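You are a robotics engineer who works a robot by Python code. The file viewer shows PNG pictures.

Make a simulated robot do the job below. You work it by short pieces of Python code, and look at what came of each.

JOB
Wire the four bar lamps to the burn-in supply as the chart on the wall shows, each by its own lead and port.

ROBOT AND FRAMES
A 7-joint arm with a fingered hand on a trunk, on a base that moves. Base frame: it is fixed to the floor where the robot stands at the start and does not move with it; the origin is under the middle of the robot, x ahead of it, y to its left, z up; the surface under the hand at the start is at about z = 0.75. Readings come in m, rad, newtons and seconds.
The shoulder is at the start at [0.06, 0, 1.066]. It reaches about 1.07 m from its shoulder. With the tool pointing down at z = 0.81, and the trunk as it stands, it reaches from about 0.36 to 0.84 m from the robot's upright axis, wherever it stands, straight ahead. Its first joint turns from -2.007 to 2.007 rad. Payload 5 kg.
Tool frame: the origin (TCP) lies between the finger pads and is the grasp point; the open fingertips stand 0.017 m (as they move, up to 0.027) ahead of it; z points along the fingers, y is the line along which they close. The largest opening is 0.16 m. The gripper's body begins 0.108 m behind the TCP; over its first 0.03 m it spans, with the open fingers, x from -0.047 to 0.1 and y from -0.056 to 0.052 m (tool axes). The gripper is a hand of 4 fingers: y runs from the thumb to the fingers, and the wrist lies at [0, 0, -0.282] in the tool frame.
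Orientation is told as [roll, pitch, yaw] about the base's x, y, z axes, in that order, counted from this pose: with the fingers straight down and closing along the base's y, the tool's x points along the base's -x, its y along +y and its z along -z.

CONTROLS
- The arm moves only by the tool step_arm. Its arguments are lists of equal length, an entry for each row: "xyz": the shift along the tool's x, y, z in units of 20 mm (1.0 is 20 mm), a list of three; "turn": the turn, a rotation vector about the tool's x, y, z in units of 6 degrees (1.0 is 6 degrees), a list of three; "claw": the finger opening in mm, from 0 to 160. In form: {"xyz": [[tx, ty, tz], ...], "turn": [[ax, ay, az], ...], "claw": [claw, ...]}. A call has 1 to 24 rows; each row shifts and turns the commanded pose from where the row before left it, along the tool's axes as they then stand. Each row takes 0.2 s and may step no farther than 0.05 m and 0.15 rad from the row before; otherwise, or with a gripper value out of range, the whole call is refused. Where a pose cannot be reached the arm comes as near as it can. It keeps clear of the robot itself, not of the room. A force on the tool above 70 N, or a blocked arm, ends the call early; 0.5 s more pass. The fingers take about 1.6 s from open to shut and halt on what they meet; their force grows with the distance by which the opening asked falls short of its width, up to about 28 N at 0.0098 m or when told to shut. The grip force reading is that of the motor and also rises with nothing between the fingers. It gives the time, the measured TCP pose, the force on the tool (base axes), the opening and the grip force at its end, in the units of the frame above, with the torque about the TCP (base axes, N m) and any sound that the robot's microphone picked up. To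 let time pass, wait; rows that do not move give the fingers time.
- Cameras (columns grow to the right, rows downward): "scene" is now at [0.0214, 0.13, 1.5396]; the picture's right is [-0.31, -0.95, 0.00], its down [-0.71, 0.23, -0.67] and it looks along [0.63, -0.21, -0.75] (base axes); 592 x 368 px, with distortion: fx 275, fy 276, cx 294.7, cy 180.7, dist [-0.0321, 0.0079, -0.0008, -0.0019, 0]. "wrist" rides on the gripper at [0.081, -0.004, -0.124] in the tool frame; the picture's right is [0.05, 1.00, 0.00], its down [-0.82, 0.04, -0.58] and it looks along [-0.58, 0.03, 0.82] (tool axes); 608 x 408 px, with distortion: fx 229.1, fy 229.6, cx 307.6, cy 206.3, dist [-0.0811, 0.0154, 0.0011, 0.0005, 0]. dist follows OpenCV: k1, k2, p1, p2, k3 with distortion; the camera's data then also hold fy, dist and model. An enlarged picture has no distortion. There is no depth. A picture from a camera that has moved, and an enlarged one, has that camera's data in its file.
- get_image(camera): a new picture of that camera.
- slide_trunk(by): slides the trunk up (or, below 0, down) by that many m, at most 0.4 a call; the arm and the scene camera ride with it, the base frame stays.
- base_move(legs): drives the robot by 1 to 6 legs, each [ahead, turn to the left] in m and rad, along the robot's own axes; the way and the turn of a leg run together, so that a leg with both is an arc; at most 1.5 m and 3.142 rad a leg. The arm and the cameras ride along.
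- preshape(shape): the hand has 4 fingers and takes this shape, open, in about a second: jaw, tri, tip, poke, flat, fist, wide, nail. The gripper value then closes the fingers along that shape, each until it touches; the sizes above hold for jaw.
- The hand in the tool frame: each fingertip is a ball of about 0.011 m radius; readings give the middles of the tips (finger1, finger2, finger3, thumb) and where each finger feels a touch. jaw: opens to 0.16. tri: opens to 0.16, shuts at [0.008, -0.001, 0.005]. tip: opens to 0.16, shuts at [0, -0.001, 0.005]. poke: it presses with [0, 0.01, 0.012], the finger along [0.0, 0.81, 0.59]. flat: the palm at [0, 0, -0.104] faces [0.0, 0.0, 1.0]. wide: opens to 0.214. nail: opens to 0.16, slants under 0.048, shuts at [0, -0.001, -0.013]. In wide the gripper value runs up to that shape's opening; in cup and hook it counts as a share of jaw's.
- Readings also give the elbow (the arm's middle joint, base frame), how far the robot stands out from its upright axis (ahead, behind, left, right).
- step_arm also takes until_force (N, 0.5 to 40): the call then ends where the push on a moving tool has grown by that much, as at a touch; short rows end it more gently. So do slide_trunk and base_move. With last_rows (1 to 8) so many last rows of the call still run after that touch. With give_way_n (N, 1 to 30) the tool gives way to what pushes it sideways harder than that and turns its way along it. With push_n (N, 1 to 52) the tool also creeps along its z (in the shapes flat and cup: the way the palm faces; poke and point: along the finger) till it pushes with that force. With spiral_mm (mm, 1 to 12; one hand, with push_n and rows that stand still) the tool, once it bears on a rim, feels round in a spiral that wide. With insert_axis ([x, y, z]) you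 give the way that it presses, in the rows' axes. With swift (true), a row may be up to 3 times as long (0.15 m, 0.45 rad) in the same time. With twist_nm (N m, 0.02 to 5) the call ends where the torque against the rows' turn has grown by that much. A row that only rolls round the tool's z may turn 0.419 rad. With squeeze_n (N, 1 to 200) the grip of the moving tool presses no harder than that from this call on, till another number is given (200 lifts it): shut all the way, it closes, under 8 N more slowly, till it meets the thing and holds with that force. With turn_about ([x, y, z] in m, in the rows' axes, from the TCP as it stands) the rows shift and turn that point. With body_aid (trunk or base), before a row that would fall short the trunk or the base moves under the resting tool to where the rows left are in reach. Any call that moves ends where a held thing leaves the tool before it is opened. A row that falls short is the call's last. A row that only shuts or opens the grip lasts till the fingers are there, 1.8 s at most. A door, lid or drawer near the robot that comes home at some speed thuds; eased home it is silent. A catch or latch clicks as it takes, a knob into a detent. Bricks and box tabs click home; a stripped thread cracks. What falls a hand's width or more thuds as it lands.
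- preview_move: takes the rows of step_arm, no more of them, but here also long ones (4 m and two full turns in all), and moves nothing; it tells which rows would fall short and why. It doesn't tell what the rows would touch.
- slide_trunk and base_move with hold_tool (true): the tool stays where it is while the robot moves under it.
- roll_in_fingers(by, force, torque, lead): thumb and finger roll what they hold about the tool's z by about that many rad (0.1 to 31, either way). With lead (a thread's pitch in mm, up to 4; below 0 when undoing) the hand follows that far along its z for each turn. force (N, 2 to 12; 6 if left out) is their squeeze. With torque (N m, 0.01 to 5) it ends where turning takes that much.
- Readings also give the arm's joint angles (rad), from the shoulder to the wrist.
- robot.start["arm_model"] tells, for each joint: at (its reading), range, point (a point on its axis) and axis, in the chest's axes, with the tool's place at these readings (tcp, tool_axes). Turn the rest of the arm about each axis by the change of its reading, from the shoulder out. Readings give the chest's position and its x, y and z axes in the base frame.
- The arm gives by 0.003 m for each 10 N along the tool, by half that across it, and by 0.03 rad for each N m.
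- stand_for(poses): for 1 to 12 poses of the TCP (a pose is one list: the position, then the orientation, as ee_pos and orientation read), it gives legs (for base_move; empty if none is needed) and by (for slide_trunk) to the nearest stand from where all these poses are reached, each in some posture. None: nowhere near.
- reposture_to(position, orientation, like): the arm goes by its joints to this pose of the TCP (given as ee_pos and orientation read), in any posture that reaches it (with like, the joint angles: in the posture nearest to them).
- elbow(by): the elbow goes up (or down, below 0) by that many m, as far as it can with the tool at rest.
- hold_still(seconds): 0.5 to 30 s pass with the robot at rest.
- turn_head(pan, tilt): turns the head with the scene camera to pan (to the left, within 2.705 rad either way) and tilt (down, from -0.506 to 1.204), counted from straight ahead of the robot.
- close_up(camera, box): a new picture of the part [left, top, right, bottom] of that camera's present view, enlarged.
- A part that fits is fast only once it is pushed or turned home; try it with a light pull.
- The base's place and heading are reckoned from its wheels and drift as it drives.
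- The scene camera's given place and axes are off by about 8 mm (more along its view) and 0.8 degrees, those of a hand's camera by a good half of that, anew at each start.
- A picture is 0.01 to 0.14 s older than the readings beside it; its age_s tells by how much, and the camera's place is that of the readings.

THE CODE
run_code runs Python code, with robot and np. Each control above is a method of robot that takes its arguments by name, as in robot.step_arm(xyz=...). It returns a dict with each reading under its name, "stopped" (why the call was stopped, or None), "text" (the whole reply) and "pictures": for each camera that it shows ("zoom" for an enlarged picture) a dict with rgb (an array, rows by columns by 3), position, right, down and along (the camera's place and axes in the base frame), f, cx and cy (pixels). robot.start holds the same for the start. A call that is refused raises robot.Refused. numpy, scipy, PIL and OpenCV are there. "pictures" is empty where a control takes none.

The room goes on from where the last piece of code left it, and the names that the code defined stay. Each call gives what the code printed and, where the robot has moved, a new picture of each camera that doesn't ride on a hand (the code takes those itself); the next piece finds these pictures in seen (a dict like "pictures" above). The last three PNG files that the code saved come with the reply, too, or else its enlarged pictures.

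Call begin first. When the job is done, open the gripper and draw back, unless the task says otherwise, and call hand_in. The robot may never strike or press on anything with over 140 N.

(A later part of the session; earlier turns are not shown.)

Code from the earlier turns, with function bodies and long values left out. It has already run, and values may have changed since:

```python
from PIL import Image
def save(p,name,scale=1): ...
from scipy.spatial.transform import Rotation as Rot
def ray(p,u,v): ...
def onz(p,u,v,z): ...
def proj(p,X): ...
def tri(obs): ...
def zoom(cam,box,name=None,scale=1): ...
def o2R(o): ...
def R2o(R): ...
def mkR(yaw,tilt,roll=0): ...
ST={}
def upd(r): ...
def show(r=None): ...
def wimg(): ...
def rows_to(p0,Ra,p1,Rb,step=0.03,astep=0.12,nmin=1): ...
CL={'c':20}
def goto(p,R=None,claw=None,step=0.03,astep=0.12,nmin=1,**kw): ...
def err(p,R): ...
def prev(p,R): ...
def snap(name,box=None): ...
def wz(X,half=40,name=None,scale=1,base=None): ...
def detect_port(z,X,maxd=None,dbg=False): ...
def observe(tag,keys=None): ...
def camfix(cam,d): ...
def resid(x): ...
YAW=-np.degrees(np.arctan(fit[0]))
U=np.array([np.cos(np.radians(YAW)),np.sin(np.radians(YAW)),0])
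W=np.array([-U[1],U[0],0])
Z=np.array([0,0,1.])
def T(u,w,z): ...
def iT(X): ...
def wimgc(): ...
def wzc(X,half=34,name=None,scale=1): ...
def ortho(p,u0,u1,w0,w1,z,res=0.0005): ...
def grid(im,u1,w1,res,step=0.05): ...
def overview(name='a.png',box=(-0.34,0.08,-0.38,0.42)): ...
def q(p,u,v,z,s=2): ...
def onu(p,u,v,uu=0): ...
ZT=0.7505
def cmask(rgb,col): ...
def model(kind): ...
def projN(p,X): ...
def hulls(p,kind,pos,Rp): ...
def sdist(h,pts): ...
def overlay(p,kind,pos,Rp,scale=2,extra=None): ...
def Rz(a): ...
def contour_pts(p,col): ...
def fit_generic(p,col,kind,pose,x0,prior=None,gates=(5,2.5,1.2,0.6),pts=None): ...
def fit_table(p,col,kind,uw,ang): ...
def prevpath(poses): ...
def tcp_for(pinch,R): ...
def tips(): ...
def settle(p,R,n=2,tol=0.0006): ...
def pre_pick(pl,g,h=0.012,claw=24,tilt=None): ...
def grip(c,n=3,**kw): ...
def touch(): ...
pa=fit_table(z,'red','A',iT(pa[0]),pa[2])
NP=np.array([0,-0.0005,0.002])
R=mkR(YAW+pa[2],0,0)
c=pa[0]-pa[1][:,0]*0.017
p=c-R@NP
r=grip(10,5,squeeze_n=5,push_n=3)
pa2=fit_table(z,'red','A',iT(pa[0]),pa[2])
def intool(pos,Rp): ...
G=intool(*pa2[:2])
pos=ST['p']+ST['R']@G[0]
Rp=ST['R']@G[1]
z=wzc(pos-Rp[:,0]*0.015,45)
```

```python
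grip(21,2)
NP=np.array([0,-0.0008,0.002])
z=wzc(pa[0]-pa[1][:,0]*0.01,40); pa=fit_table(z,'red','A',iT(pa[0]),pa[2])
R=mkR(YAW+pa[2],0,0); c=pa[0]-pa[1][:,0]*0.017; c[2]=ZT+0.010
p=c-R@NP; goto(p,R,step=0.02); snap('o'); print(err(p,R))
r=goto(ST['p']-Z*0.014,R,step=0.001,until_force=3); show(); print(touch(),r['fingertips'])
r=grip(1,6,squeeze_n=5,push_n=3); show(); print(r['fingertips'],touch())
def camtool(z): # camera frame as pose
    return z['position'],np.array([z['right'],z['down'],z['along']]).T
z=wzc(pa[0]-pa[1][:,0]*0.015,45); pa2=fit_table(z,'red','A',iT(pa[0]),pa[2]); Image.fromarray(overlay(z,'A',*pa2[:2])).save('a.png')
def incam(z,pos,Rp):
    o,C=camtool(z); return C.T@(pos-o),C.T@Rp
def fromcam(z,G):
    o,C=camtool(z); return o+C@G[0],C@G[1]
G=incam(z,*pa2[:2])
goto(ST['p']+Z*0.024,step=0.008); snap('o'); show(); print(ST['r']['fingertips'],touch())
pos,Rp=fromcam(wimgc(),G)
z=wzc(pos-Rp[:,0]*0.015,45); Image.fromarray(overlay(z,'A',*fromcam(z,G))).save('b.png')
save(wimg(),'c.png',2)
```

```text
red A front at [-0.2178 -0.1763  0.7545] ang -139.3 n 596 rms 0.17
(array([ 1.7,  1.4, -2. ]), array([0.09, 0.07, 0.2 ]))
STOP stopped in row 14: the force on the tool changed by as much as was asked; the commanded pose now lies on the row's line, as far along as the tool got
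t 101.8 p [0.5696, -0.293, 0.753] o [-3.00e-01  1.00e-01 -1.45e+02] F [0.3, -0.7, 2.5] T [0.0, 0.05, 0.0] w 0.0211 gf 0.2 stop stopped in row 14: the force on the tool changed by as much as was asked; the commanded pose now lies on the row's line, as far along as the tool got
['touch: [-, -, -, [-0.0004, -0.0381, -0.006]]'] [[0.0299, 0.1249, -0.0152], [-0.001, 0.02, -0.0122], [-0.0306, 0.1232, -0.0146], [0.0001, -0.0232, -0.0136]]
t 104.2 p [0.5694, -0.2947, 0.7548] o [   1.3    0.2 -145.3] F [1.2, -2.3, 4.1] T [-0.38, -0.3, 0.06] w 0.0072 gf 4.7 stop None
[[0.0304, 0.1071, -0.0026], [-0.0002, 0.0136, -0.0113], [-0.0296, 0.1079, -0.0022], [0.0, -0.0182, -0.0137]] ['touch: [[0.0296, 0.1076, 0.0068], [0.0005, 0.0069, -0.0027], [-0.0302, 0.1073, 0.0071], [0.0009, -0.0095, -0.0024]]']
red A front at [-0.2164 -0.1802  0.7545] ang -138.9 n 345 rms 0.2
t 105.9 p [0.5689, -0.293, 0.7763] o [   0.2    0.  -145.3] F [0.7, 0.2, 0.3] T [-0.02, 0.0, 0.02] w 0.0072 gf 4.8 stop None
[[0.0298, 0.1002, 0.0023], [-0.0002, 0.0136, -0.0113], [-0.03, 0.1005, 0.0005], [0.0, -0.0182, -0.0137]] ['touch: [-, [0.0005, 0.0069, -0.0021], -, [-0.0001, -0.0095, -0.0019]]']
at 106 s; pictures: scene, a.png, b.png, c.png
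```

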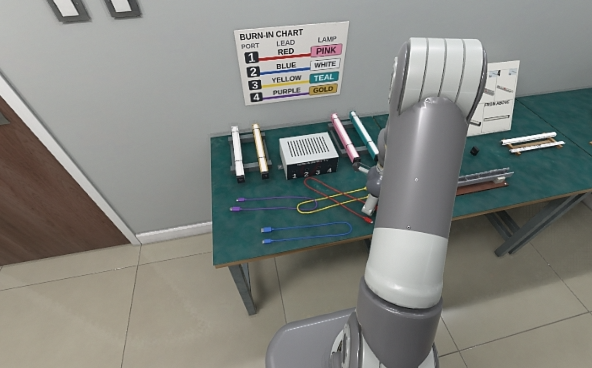

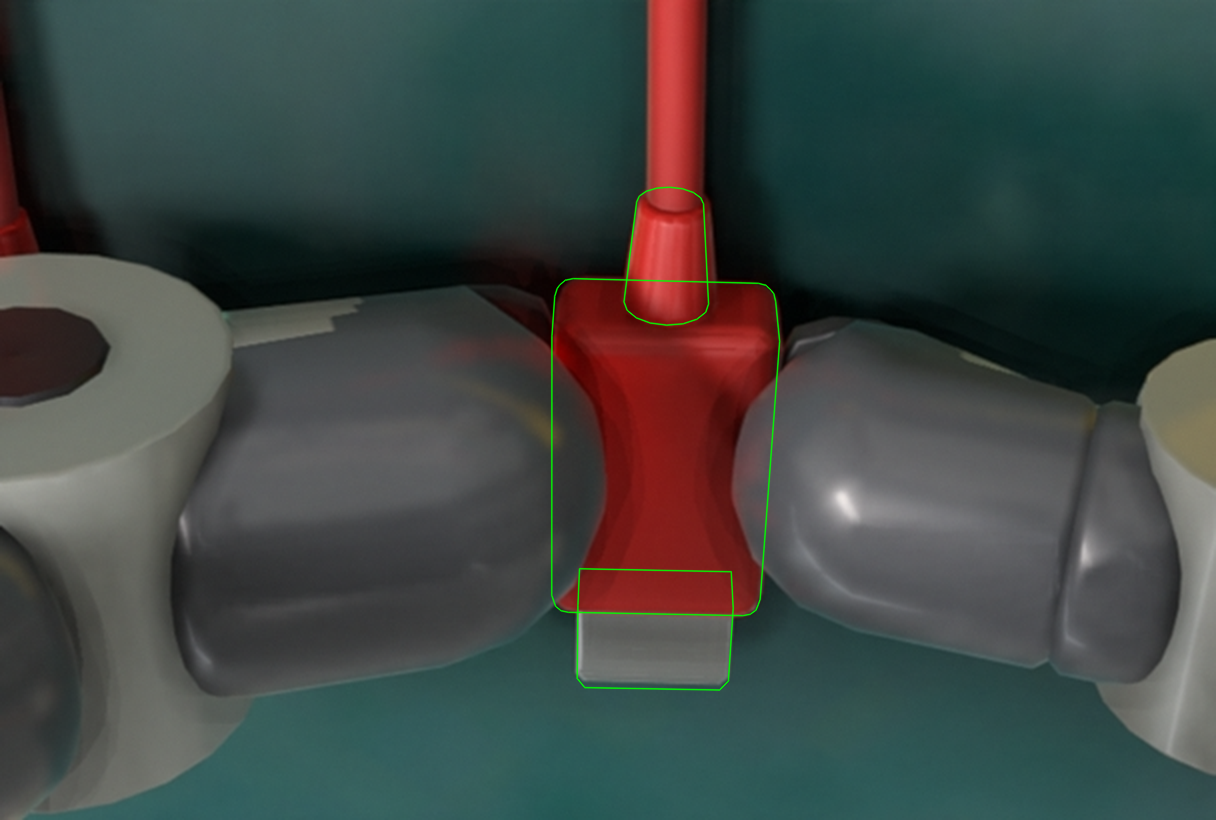

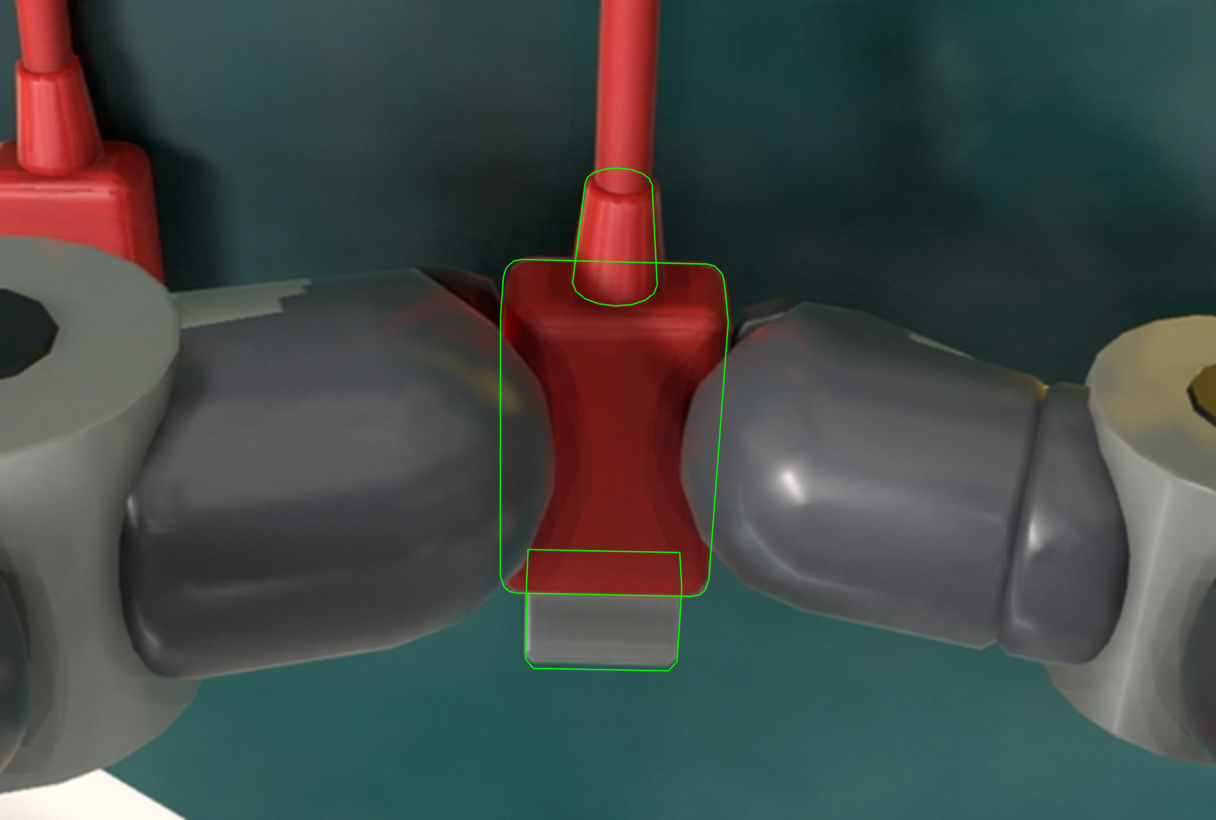

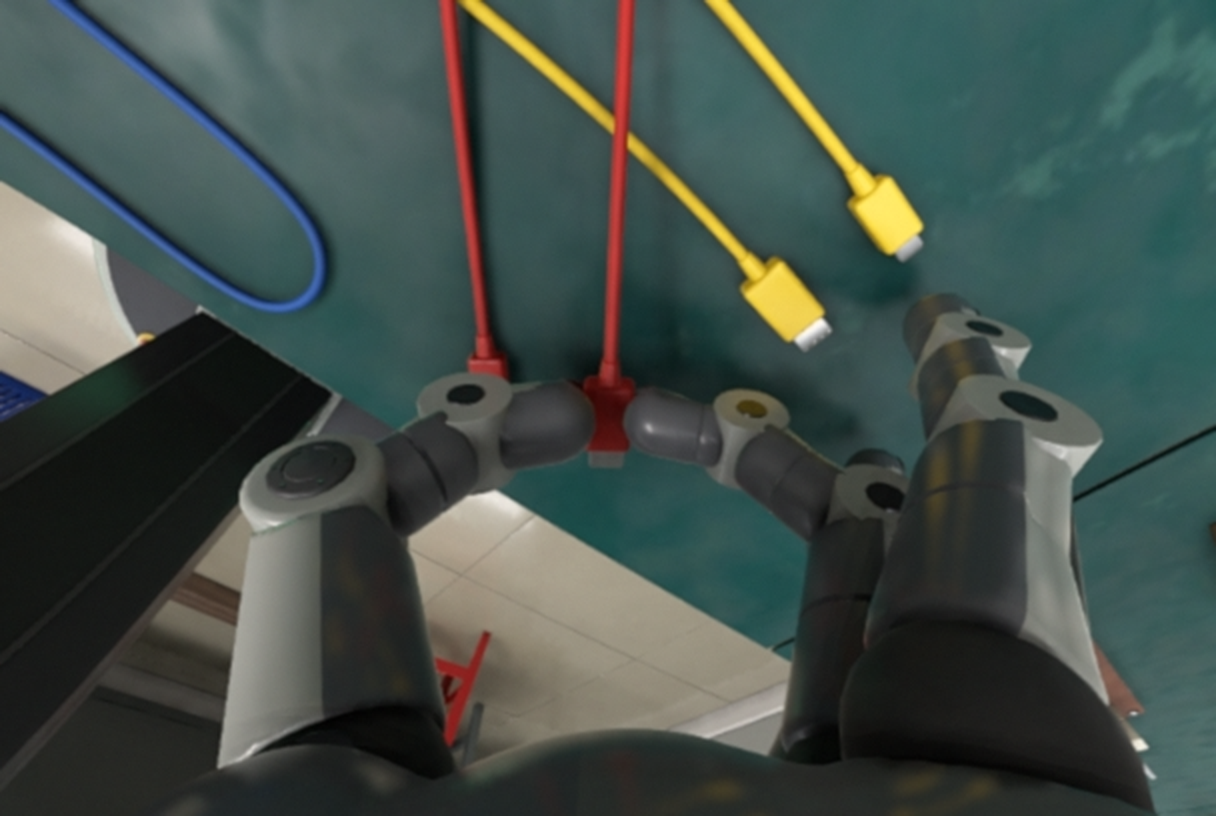

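```python
def fit_hand(z,col,kind,G,free=(1,1,1,1,1,1)):
    pos0,Rp0=fromcam(z,G); piv=np.array([-0.017,0,0])
    def pose(x):
        Rp=Rp0@Rot.from_rotvec(np.radians(x[3:6])).as_matrix()
        return pos0+Rp0@piv+Rp0@x[:3]/1000-Rp@piv,Rp
    # drop contour points that border the grey fingers
    pts=contour_pts(z,col)
    pr=np.array([0.3,0.1,0.3,0.3,0.05,0.05])/np.maximum(np.array(free),1e-3)
    x,n,e=fit_generic(z,col,kind,pose,np.zeros(6),prior=pr,gates=(3,1.5,0.8,0.5),pts=pts)
    return x,pose(x),n,e
def look_held(col,kind,G,name='a.png',half=45):
    pos,Rp=fromcam(wimgc(),G); z=wzc(pos-Rp[:,0]*0.012,half)
    x,(pos,Rp),n,e=fit_hand(z,col,kind,G); print('shift',x.round(2),n,round(e,2))
    if name: Image.fromarray(overlay(z,kind,pos,Rp)).save(name)
    return z,pos,Rp
upd(robot.hold_still(seconds=4)); print(ST['r']['fingertips'])
for sq,nm in ((2,None),(10,'a.png'),(28,'b.png')):
    grip(0,6,squeeze_n=sq); snap('o'); show(); print(ST['r']['fingertips'],touch()); z,pos,Rp=look_held('red','A',G,nm)
```

```text
[[0.0298, 0.1002, 0.0023], [-0.0002, 0.0136, -0.0113], [-0.03, 0.1005, 0.0005], [0.0, -0.0182, -0.0137]]
t 111.8 p [0.5689, -0.293, 0.7762] o [   0.2    0.  -145.3] F [-0.2, -1.0, -0.4] T [0.0, -0.01, 0.0] w 0.0079 gf 2.0 stop None
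[[0.0301, 0.1144, -0.0078], [-0.0005, 0.0139, -0.0109], [-0.0296, 0.1137, -0.0065], [0.0009, -0.0179, -0.0142]] ['touch: [-, [0.0003, 0.0071, -0.0034], -, [-0.0003, -0.0091, -0.0021]]']
shift [-0.18 -0.07  0.04  0.9  -2.07 -0.73] 372 0.22
t 113.6 p [0.5689, -0.293, 0.7762] o [   0.2    0.  -145.3] F [0.6, 0.0, 0.5] T [-0.01, -0.02, -0.04] w 0.0062 gf 10.0 stop None
[[0.0299, 0.0966, 0.0043], [0.0001, 0.0148, -0.0107], [-0.0299, 0.095, 0.0037], [0.0003, -0.0167, -0.0135]] ['touch: [-, [-0.0001, 0.0072, -0.002], -, [-0.0006, -0.0094, -0.0025]]']
shift [-0.06  0.11 -0.44  1.47 -1.85 -0.4 ] 368 0.23
t 115.4 p [0.5689, -0.293, 0.7762] o [   0.2    0.  -145.3] F [-0.5, -0.3, 0.4] T [0.0, -0.02, 0.01] w 0.0049 gf 28.2 stop None
[[0.0297, 0.0953, 0.0033], [0.0001, 0.0148, -0.0107], [-0.0299, 0.095, 0.0037], [0.0003, -0.0167, -0.0135]] ['touch: [-, [0.0004, 0.0068, -0.0025], -, [0.0002, -0.0087, -0.0006]]']
shift [-0.2  -0.18 -0.49  3.65 -1.73 -1.04] 357 0.23
at 115 s; pictures: scene, a.png, b.png
```

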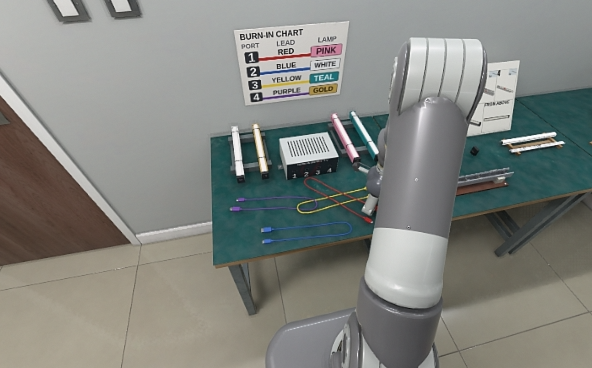

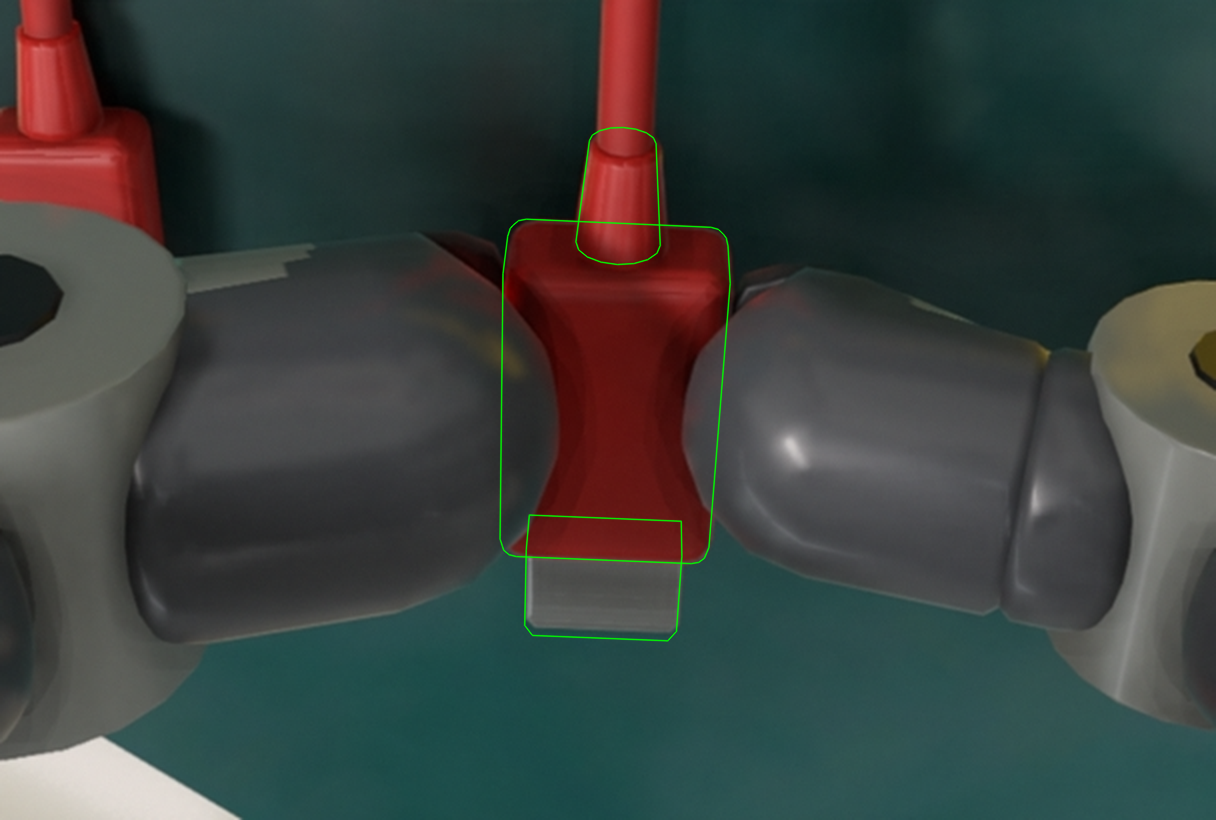

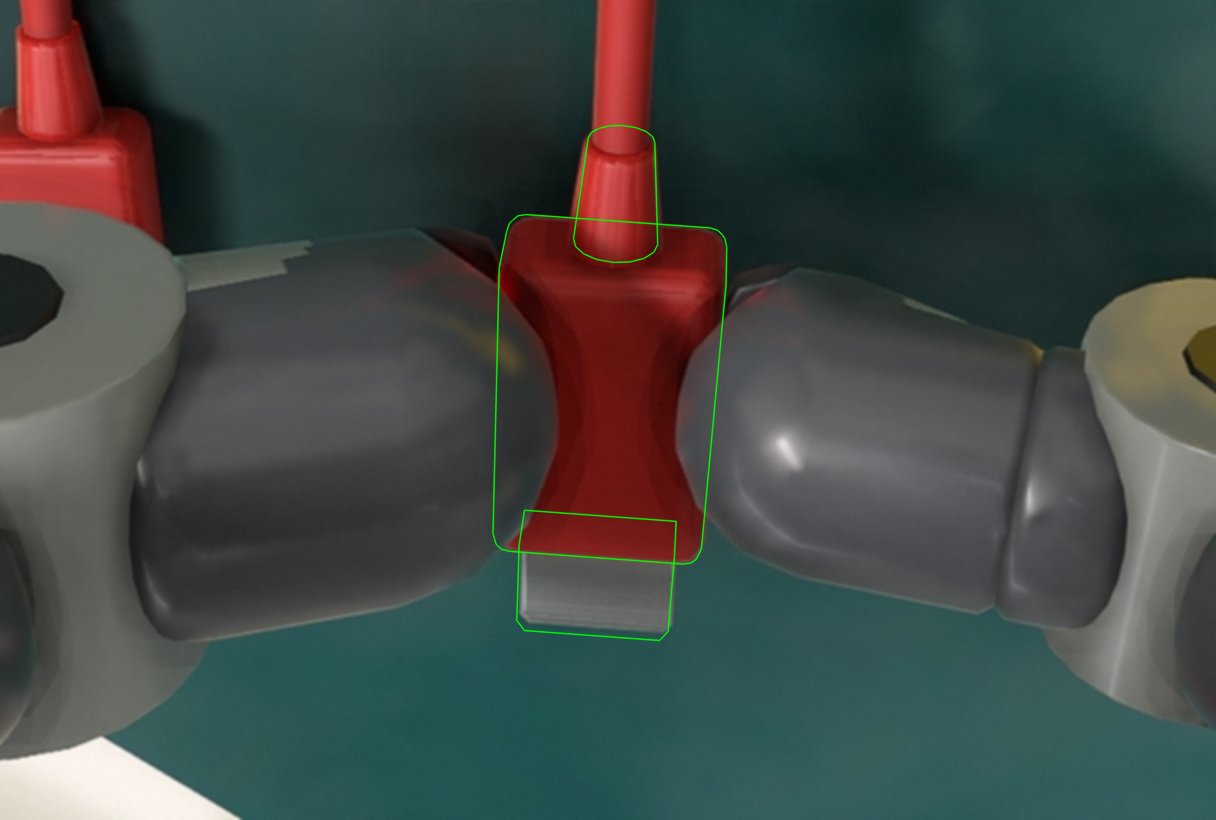

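```python
grip(0,3,squeeze_n=8); 
path=[(T(-0.20,-0.16,0.86),mkR(YAW-139,0)),(T(-0.17,-0.08,0.88),mkR(YAW-70,0)),(T(-0.10,0.04,0.87),mkR(YAW,0))]
print(prevpath(path))
for p,R in path: goto(p,R,step=0.02,astep=0.1)
snap('o'); show(); print(ST['r']['joint angles'],touch())
z,pos,Rp=look_held('red','A',G,'a.png'); save(wimg(),'b.png',2)
zoom('scene',[200,110,400,260],'c.png',2)
```

```text
[1, 3, 5]every row is in reach
fingertips at the last pose, as now bent (base frame): [[0.672, -0.005, 0.866], [0.694, -0.087, 0.882], [0.732, -0.011, 0.866], [0.691, -0.118, 0.884]]
t 124.4 p [0.6919, -0.099, 0.8701] o [ 0.1  0.2 -5.7] F [0.1, 0.7, 0.2] T [0.02, -0.03, -0.04] w 0.0055 gf 8.1 stop None
[0.33, 0.552, 0.361, 1.763, -0.517, 1.023, -1.71] ['touch: [-, [0.0004, 0.0064, -0.0025], -, [0.0001, -0.0087, -0.0011]]']
shift [ 0.2   0.19 -1.01 -1.21 -1.12 -1.02] 353 0.19
at 124 s; pictures: scene, a.png, b.png, c.png
```

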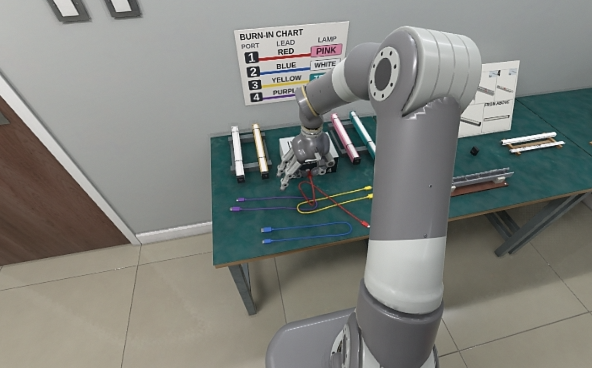

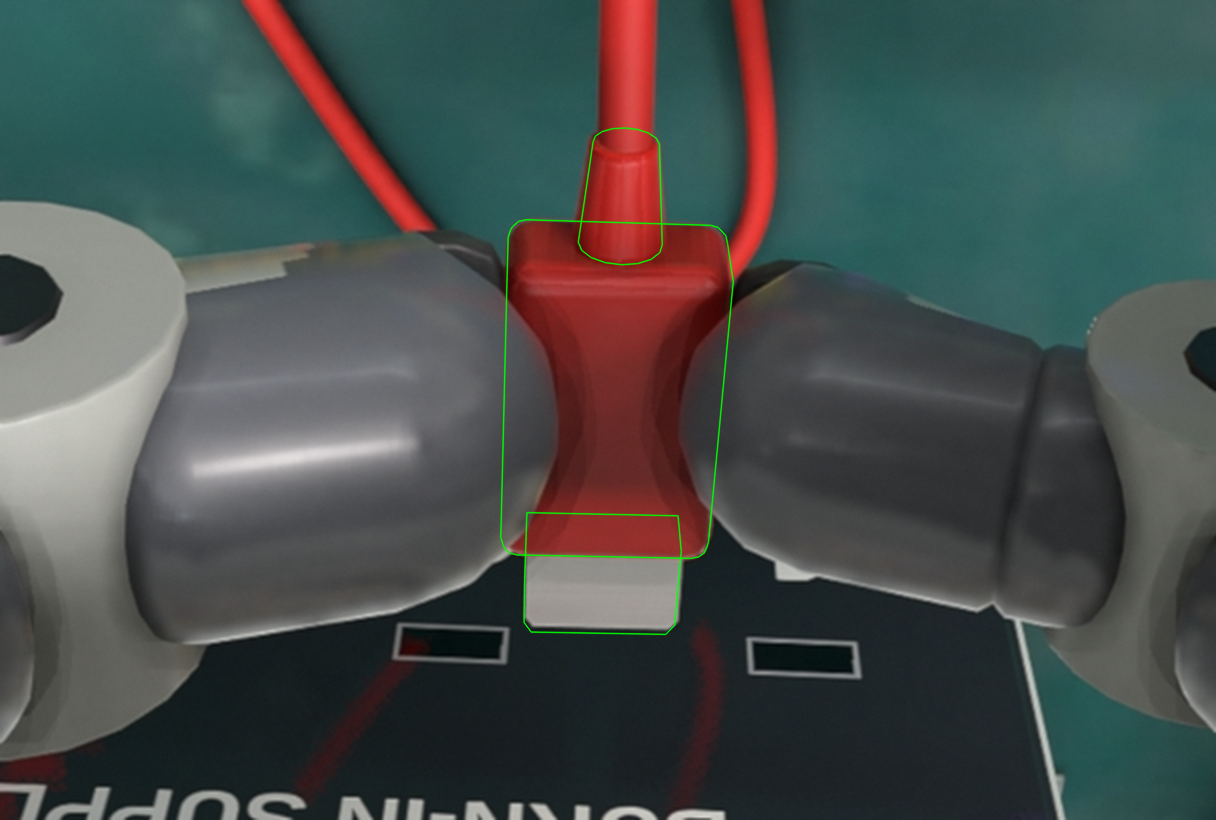

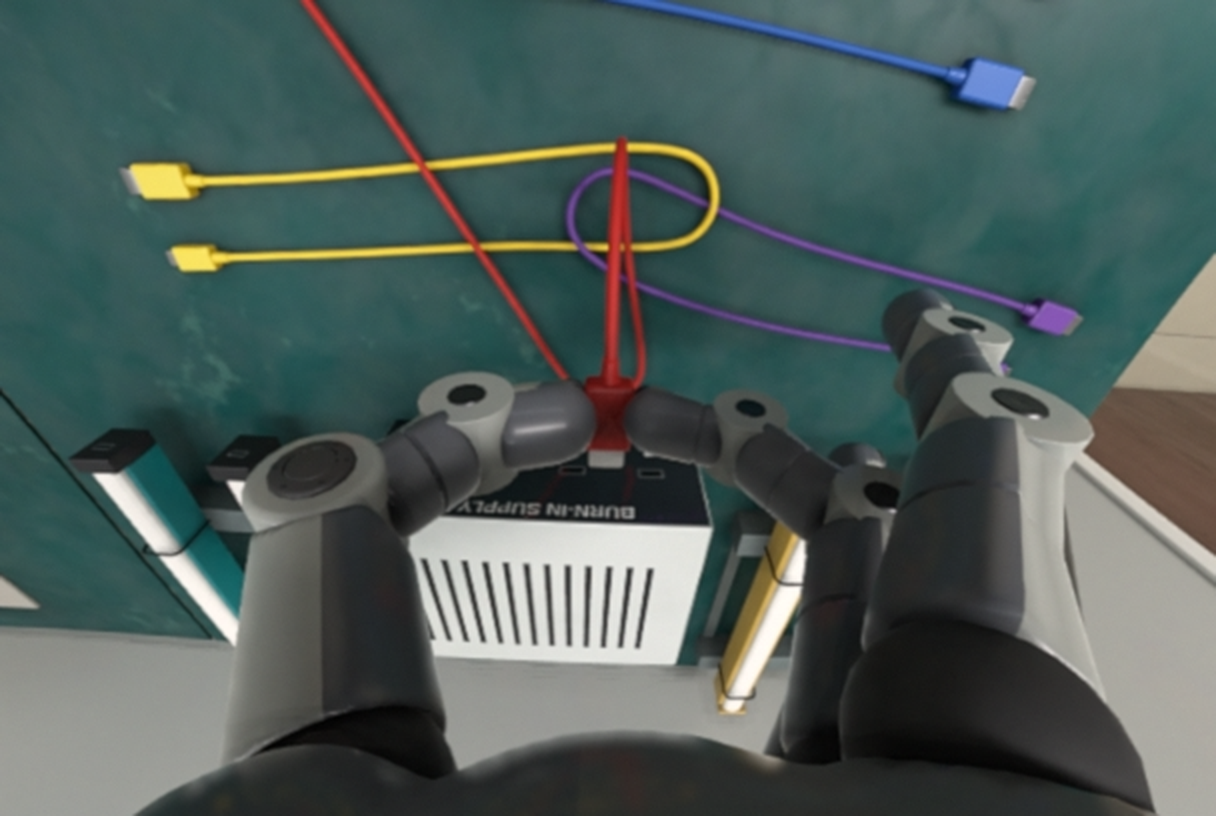

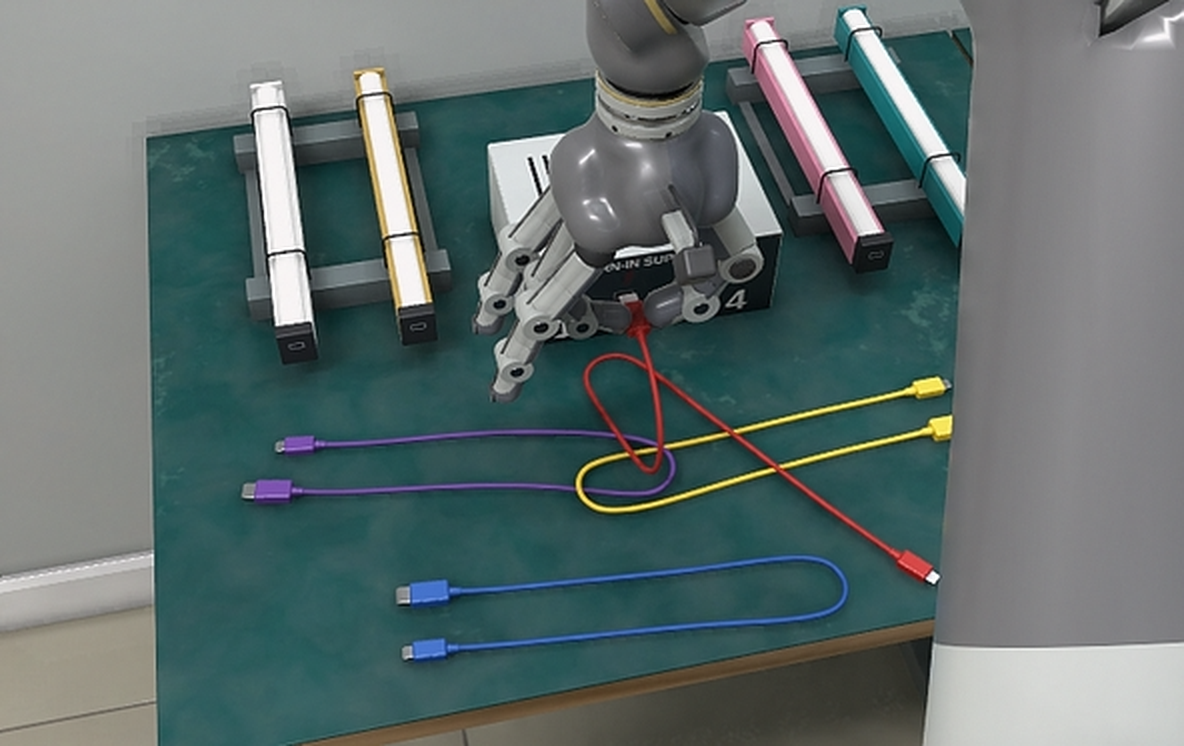

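```python
G=incam(z,pos,Rp)
def held(): 
    return fromcam(wimgc(),G)
def ang3(Rp):
    return np.degrees(Rot.from_matrix(Rz(-np.radians(YAW))@Rp).as_euler('xyz')).round(1)
pos,Rp=held(); print(iT(pos),ang3(Rp), ST['R'].T@(pos-ST['p']))
def move_plug(target,**kw):
    pos,Rp=held(); return goto(ST['p']+target-pos,**kw)
move_plug(T(-0.04,0.055,0.7955),step=0.015); snap('o'); pos,Rp=held(); print(iT(pos),ang3(Rp)); print(np.array([iT(t) for t in tips()]).round(4))
save(wimg(),'a.png',2)
zoom('scene',[240,135,330,200],'b.png',2)
z,pos,Rp=look_held('red','A',G,'c.png',70)
```

```text
[-0.08096219  0.04060712  0.86937555] [-2.5 -1.  -0.2] [-0.0199157  -0.00115443  0.00066355]
[-0.03926449  0.05557325  0.79559929] [-2.4 -1.2 -0.1]
[[-0.0906  0.1494  0.7929]
 [-0.06    0.0709  0.8078]
 [-0.0298  0.151   0.7924]
 [-0.0601  0.0394  0.8106]]
shift [-0.31 -0.24  0.21  0.99 -1.19  0.48] 194 0.2
at 127 s; pictures: scene, a.png, b.png, c.png
```

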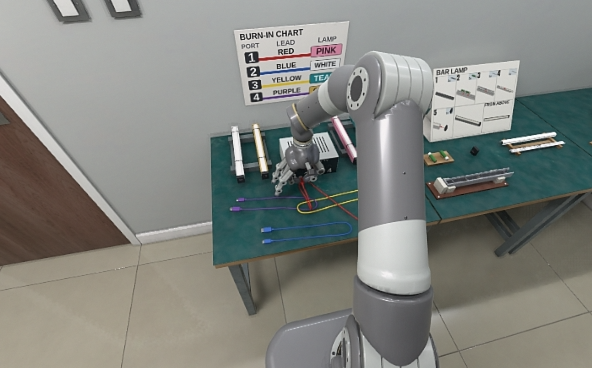

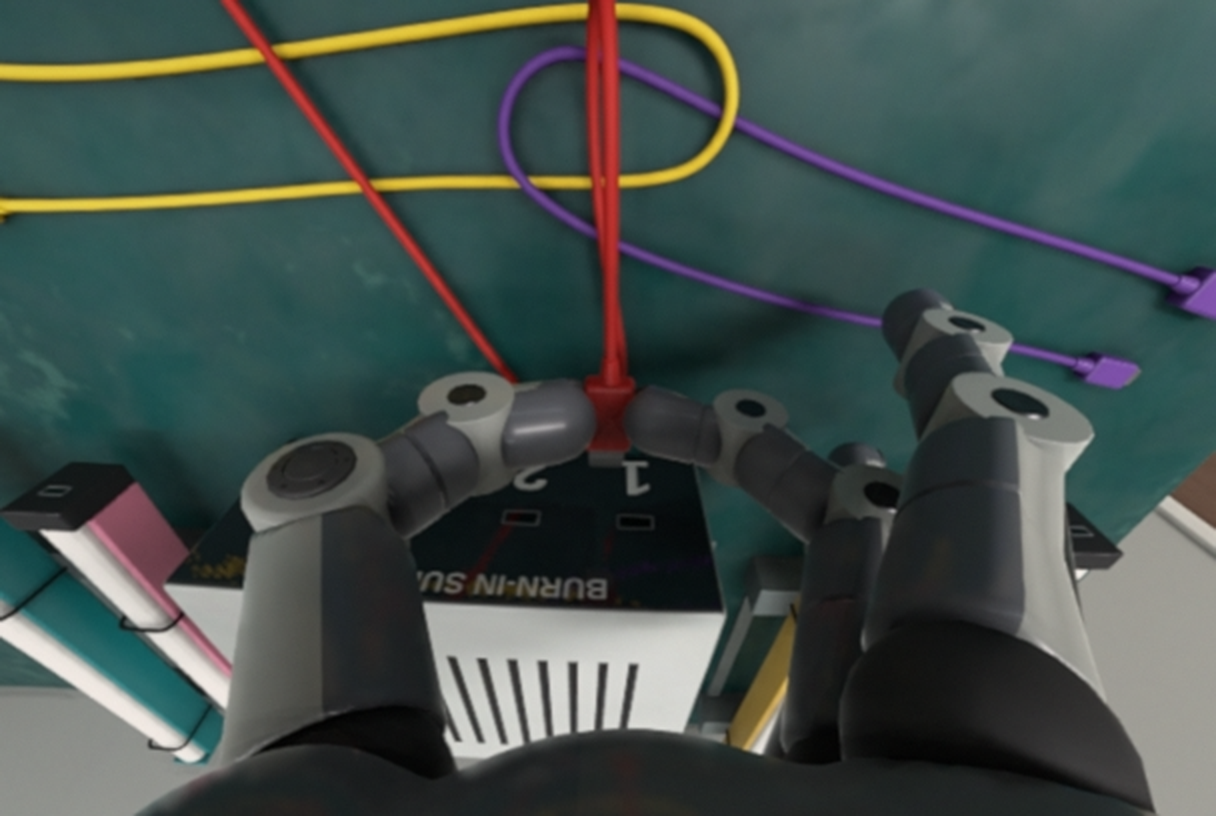

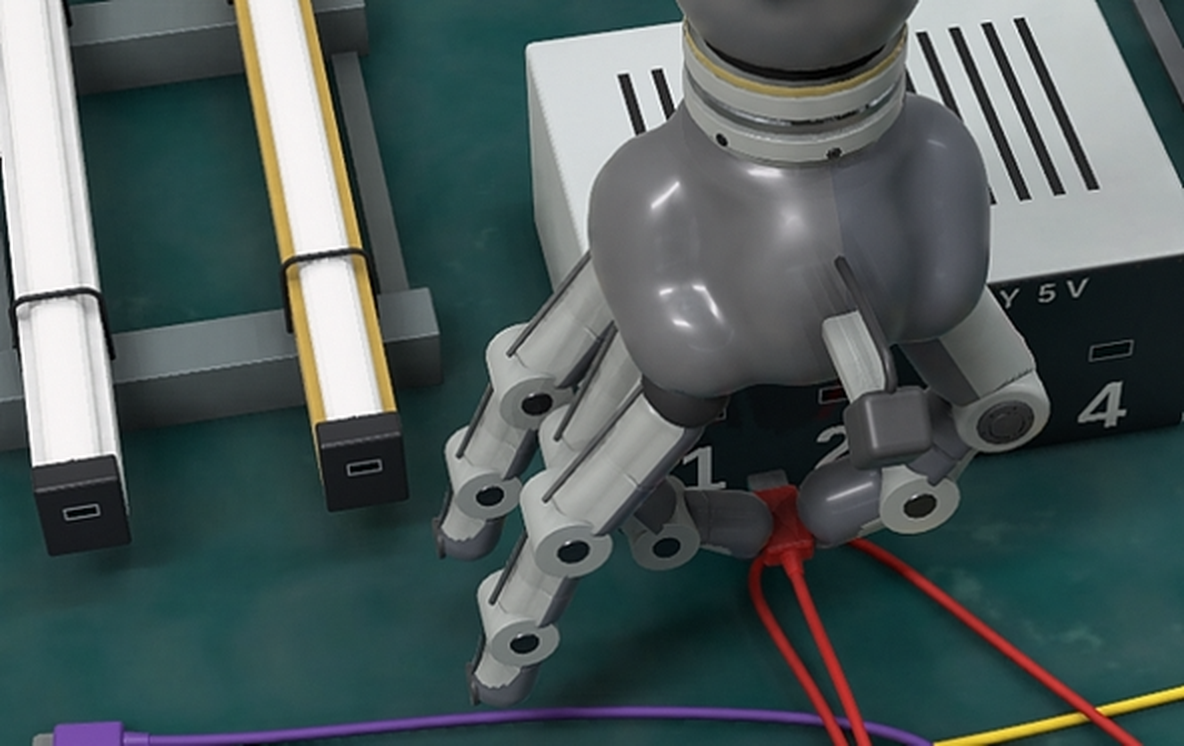

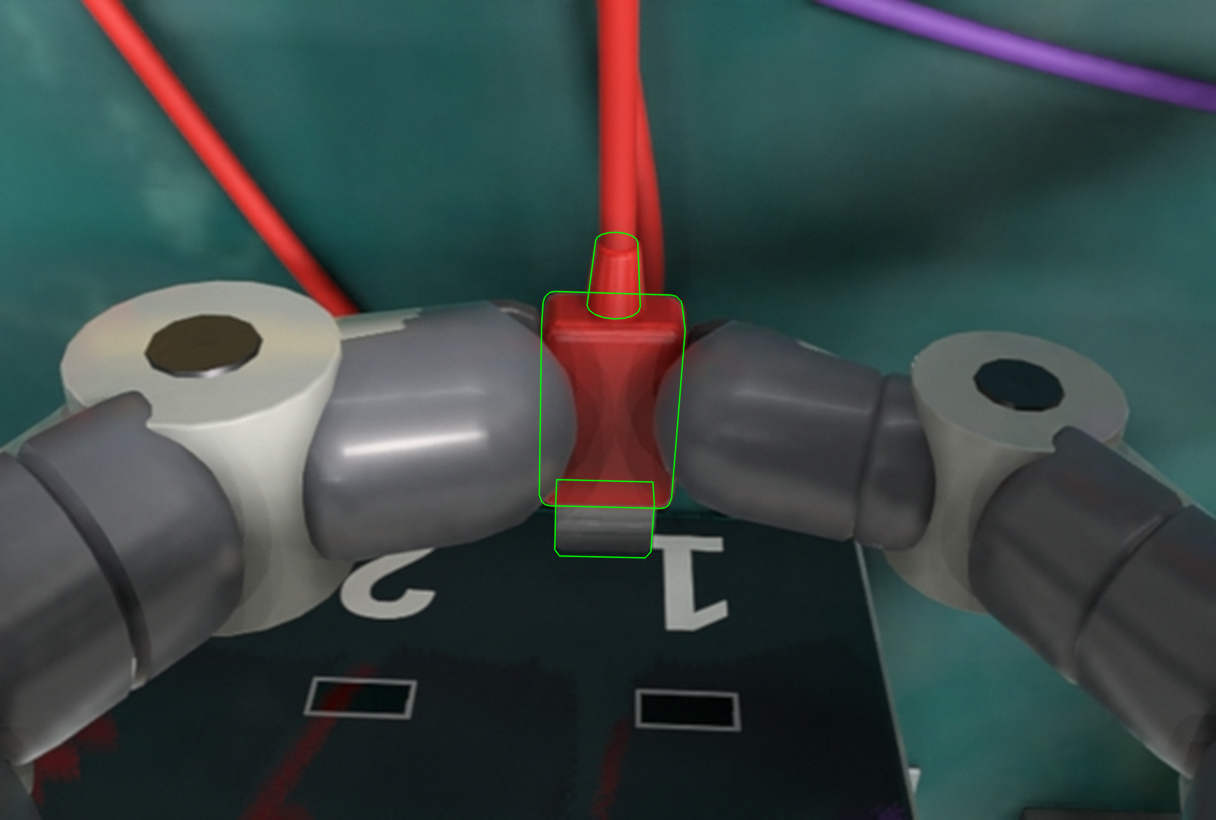

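```python
move_plug(T(-0.013,0.053,0.7955),step=0.003,until_force=3); snap('o'); pos,Rp=held(); print(iT(pos),ang3(Rp)); show(); print(touch())
def FT(): 
    r=ST['r']; F=np.array(r.get('mean force',r['contact_force'])); return np.array([F@U,F@W,F[2]]).round(1)
for i in range(8):
    r=goto(ST['p']+W*0.002,step=0.002); snap('o'); pos,Rp=held(); print(iT(pos).round(4),ang3(Rp),FT(),ST['r']['fingertips'][2],touch())
    if np.linalg.norm(FT())>6: break
zoom('scene',[240,135,330,200],'b.png',2)
```

```text
[-0.01262514  0.05372353  0.79665497] [-2.5 -1.1 -0.1]
t 129.2 p [0.7594, -0.0938, 0.7969] o [ 0.1  0.2 -5.7] F [0.6, 0.1, -0.4] T [0.0, -0.01, -0.03] w 0.0055 gf 7.8 stop None
['touch: [-, [-0.0005, 0.0061, -0.0018], -, [0.0003, -0.0089, -0.0007]]']
[-0.0123  0.055   0.7964] [-2.5 -1.1 -0.1] [0.  0.3 0.3] [-0.0304, 0.0948, 0.0047] ['touch: [-, [-0.0003, 0.0067, -0.0015], -, [-0.0002, -0.0082, -0.001]]']
[-0.0126  0.0564  0.7951] [-2.5 -1.1 -0.1] [-0.4  0.3  0.1] [-0.0304, 0.0948, 0.0047] ['touch: [-, [0.0002, 0.0069, -0.0022], -, [0.0001, -0.0087, -0.0013]]']
[-0.0128  0.0583  0.7972] [-2.6 -1.1 -0.1] [ 0.3 -0.  -0.6] [-0.0304, 0.0948, 0.0047] ['touch: [-, [0.0003, 0.0073, -0.0024], -, [-0.0003, -0.0088, -0.0005]]']
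[-0.0141  0.0615  0.7956] [-2.5 -1.  -0.2] [0.5 0.  0. ] [-0.0304, 0.0948, 0.0047] ['touch: [-, [0.0006, 0.0075, -0.0021], -, [-0.0003, -0.0095, -0.0014]]']
[-0.0127  0.0622  0.7957] [-2.5 -1.1 -0.2] [-0.7 -1.2 -0. ] [-0.0295, 0.0928, 0.0061] ['touch: [-, [0.0, 0.0067, -0.0018], [-0.036, 0.1033, 0.0128], [0.0006, -0.0096, -0.0006]]']
[-0.0131  0.0638  0.7947] [-2.6 -1.  -0.2] [-0.9 -2.6  0.5] [-0.0295, 0.0918, 0.006] ['touch: [-, [0.0002, 0.0064, -0.0021], [-0.035, 0.1005, 0.0038], [0.0003, -0.0093, -0.0011]]']
[-0.0121  0.0652  0.7968] [-2.5 -1.2 -0.4] [-0.7 -3.   0.8] [-0.0295, 0.0893, 0.0076] ['touch: [-, [-0.0004, 0.0072, -0.002], [-0.0346, 0.0999, 0.0039], [0.0002, -0.0088, -0.0011]]']
[-0.0138  0.067   0.798 ] [-2.4 -1.1 -0.4] [-0.4 -4.2  1.3] [-0.0305, 0.0889, 0.0071] ['touch: [-, [0.0, 0.0068, -0.0021], [-0.0348, 0.0987, 0.0045], [-0.0003, -0.0093, -0.0008]]']
at 137 s; pictures: scene, b.png
```

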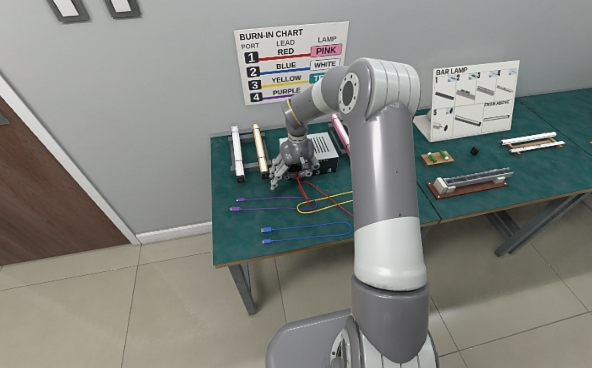

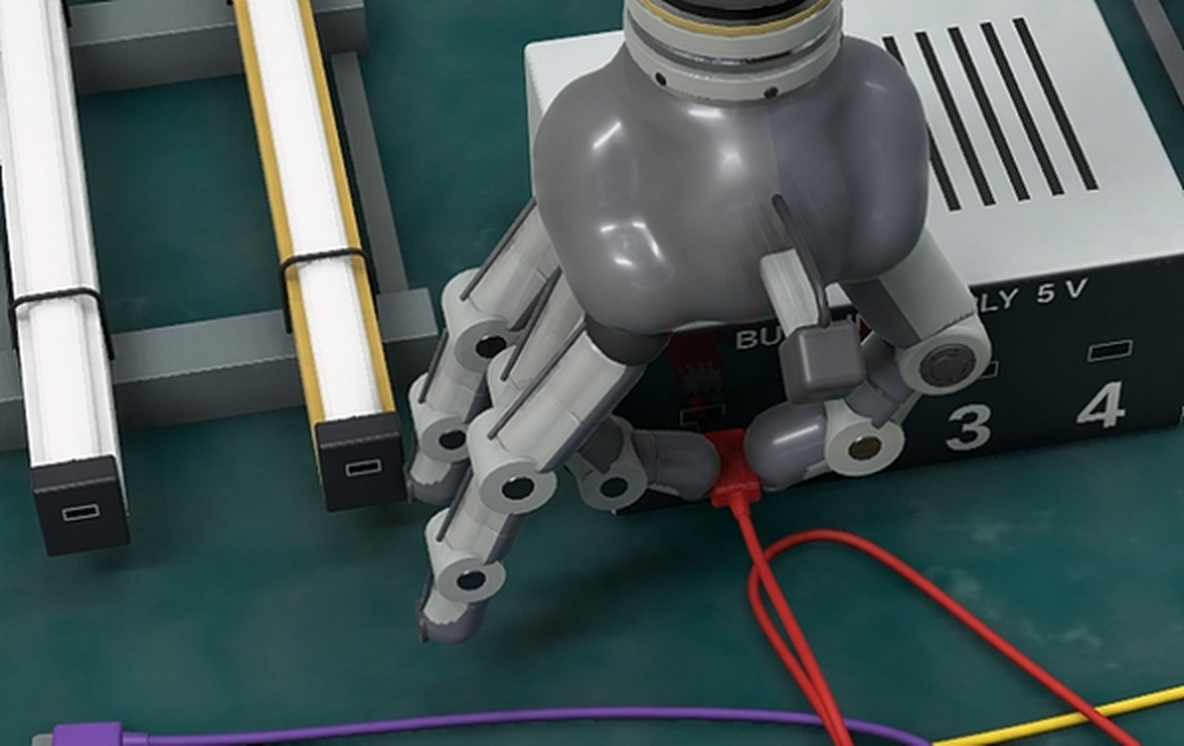

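```python
move_plug(T(-0.014,0.053,0.7965),step=0.004); move_plug(T(-0.07,0.053,0.80),step=0.01)
path=[(T(-0.15,0.06,0.95),mkR(YAW+15,0)),(T(-0.22,0.10,1.06),mkR(YAW+40,0)),(T(-0.24,0.26,1.0),mkR(YAW+65,0)),(T(-0.24,0.36,0.87),mkR(YAW+78,0))]
print(prevpath(path+[(T(-0.23,0.33,0.755),mkR(YAW+78,0))]))
for p,R in path[:2]: goto(p,R,step=0.02,astep=0.1)
snap('o'); show(); print(ST['r']['joint angles'],touch())
zoom('scene',[190,90,400,270],'c.png',2)
```

```text
[1, 2, 3, 4, 5]every row is in reach
fingertips at the last pose, as now bent (base frame): [[0.494, 0.2, 0.751], [0.579, 0.203, 0.767], [0.512, 0.257, 0.751], [0.61, 0.194, 0.769]]
t 145.3 p [0.5798, -0.031, 1.0609] o [ 0.3  0.3 34.1] F [-0.1, -0.7, 0.1] T [-0.02, -0.01, -0.01] w 0.0058 gf 8.4 stop None
[0.473, 0.042, 0.56, 1.913, -0.429, 1.422, -2.585] ['touch: [-, [0.0, 0.0077, -0.0022], -, [-0.0007, -0.0093, -0.0009]]']
at 145 s; pictures: scene, c.png
```

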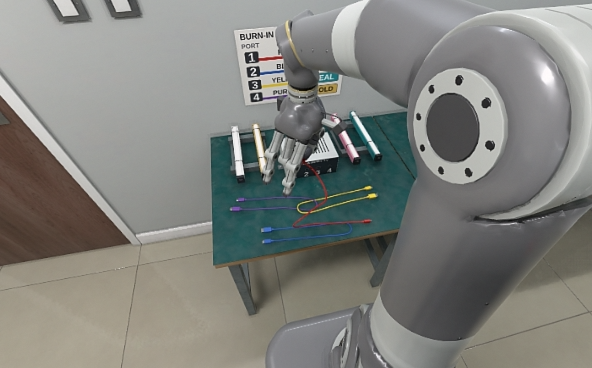

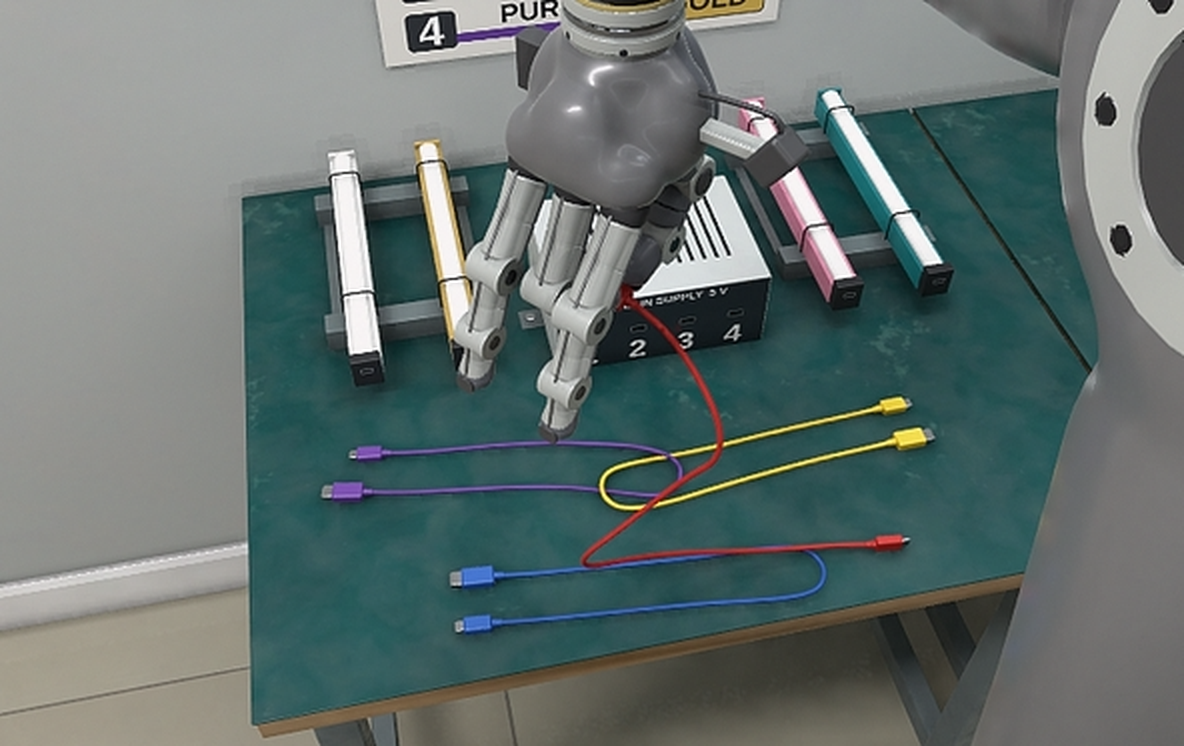

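```python
path=[(T(-0.21,0.0,1.02),mkR(YAW-20,0)),(T(-0.20,-0.12,0.93),mkR(YAW-70,0)),(T(-0.20,-0.23,0.84),mkR(YAW-90,0)),(T(-0.20,-0.31,0.79),mkR(YAW-90,0))]
print(prevpath(path))
for p,R in path: goto(p,R,step=0.015,astep=0.08)
snap('o'); show(); print(ST['r']['joint angles'],touch())
zoom('scene',[190,110,420,270],'c.png',2)
z,pos,Rp=look_held('red','A',G,'a.png'); save(wimg(),'b.png',2)
```

```text
[2, 4, 5, 6]every row is in reach
fingertips at the last pose, as now bent (base frame): [[0.656, -0.416, 0.785], [0.573, -0.438, 0.801], [0.65, -0.476, 0.785], [0.541, -0.434, 0.803]]
t 157.0 p [0.5594, -0.4381, 0.7881] o [ -0.1   0.2 -95.9] F [1.1, 0.2, 0.0] T [0.0, 0.04, 0.0] w 0.0058 gf 8.0 stop None
[0.763, 0.737, 0.089, 1.644, -0.319, 0.897, -0.873] ['touch: [-, [-0.0002, 0.007, -0.0027], -, [0.0006, -0.0089, -0.0014]]']
shift [ 0.08 -0.37  0.03  3.09 -0.52  0.58] 373 0.18
at 157 s; pictures: scene, c.png, a.png, b.png
```

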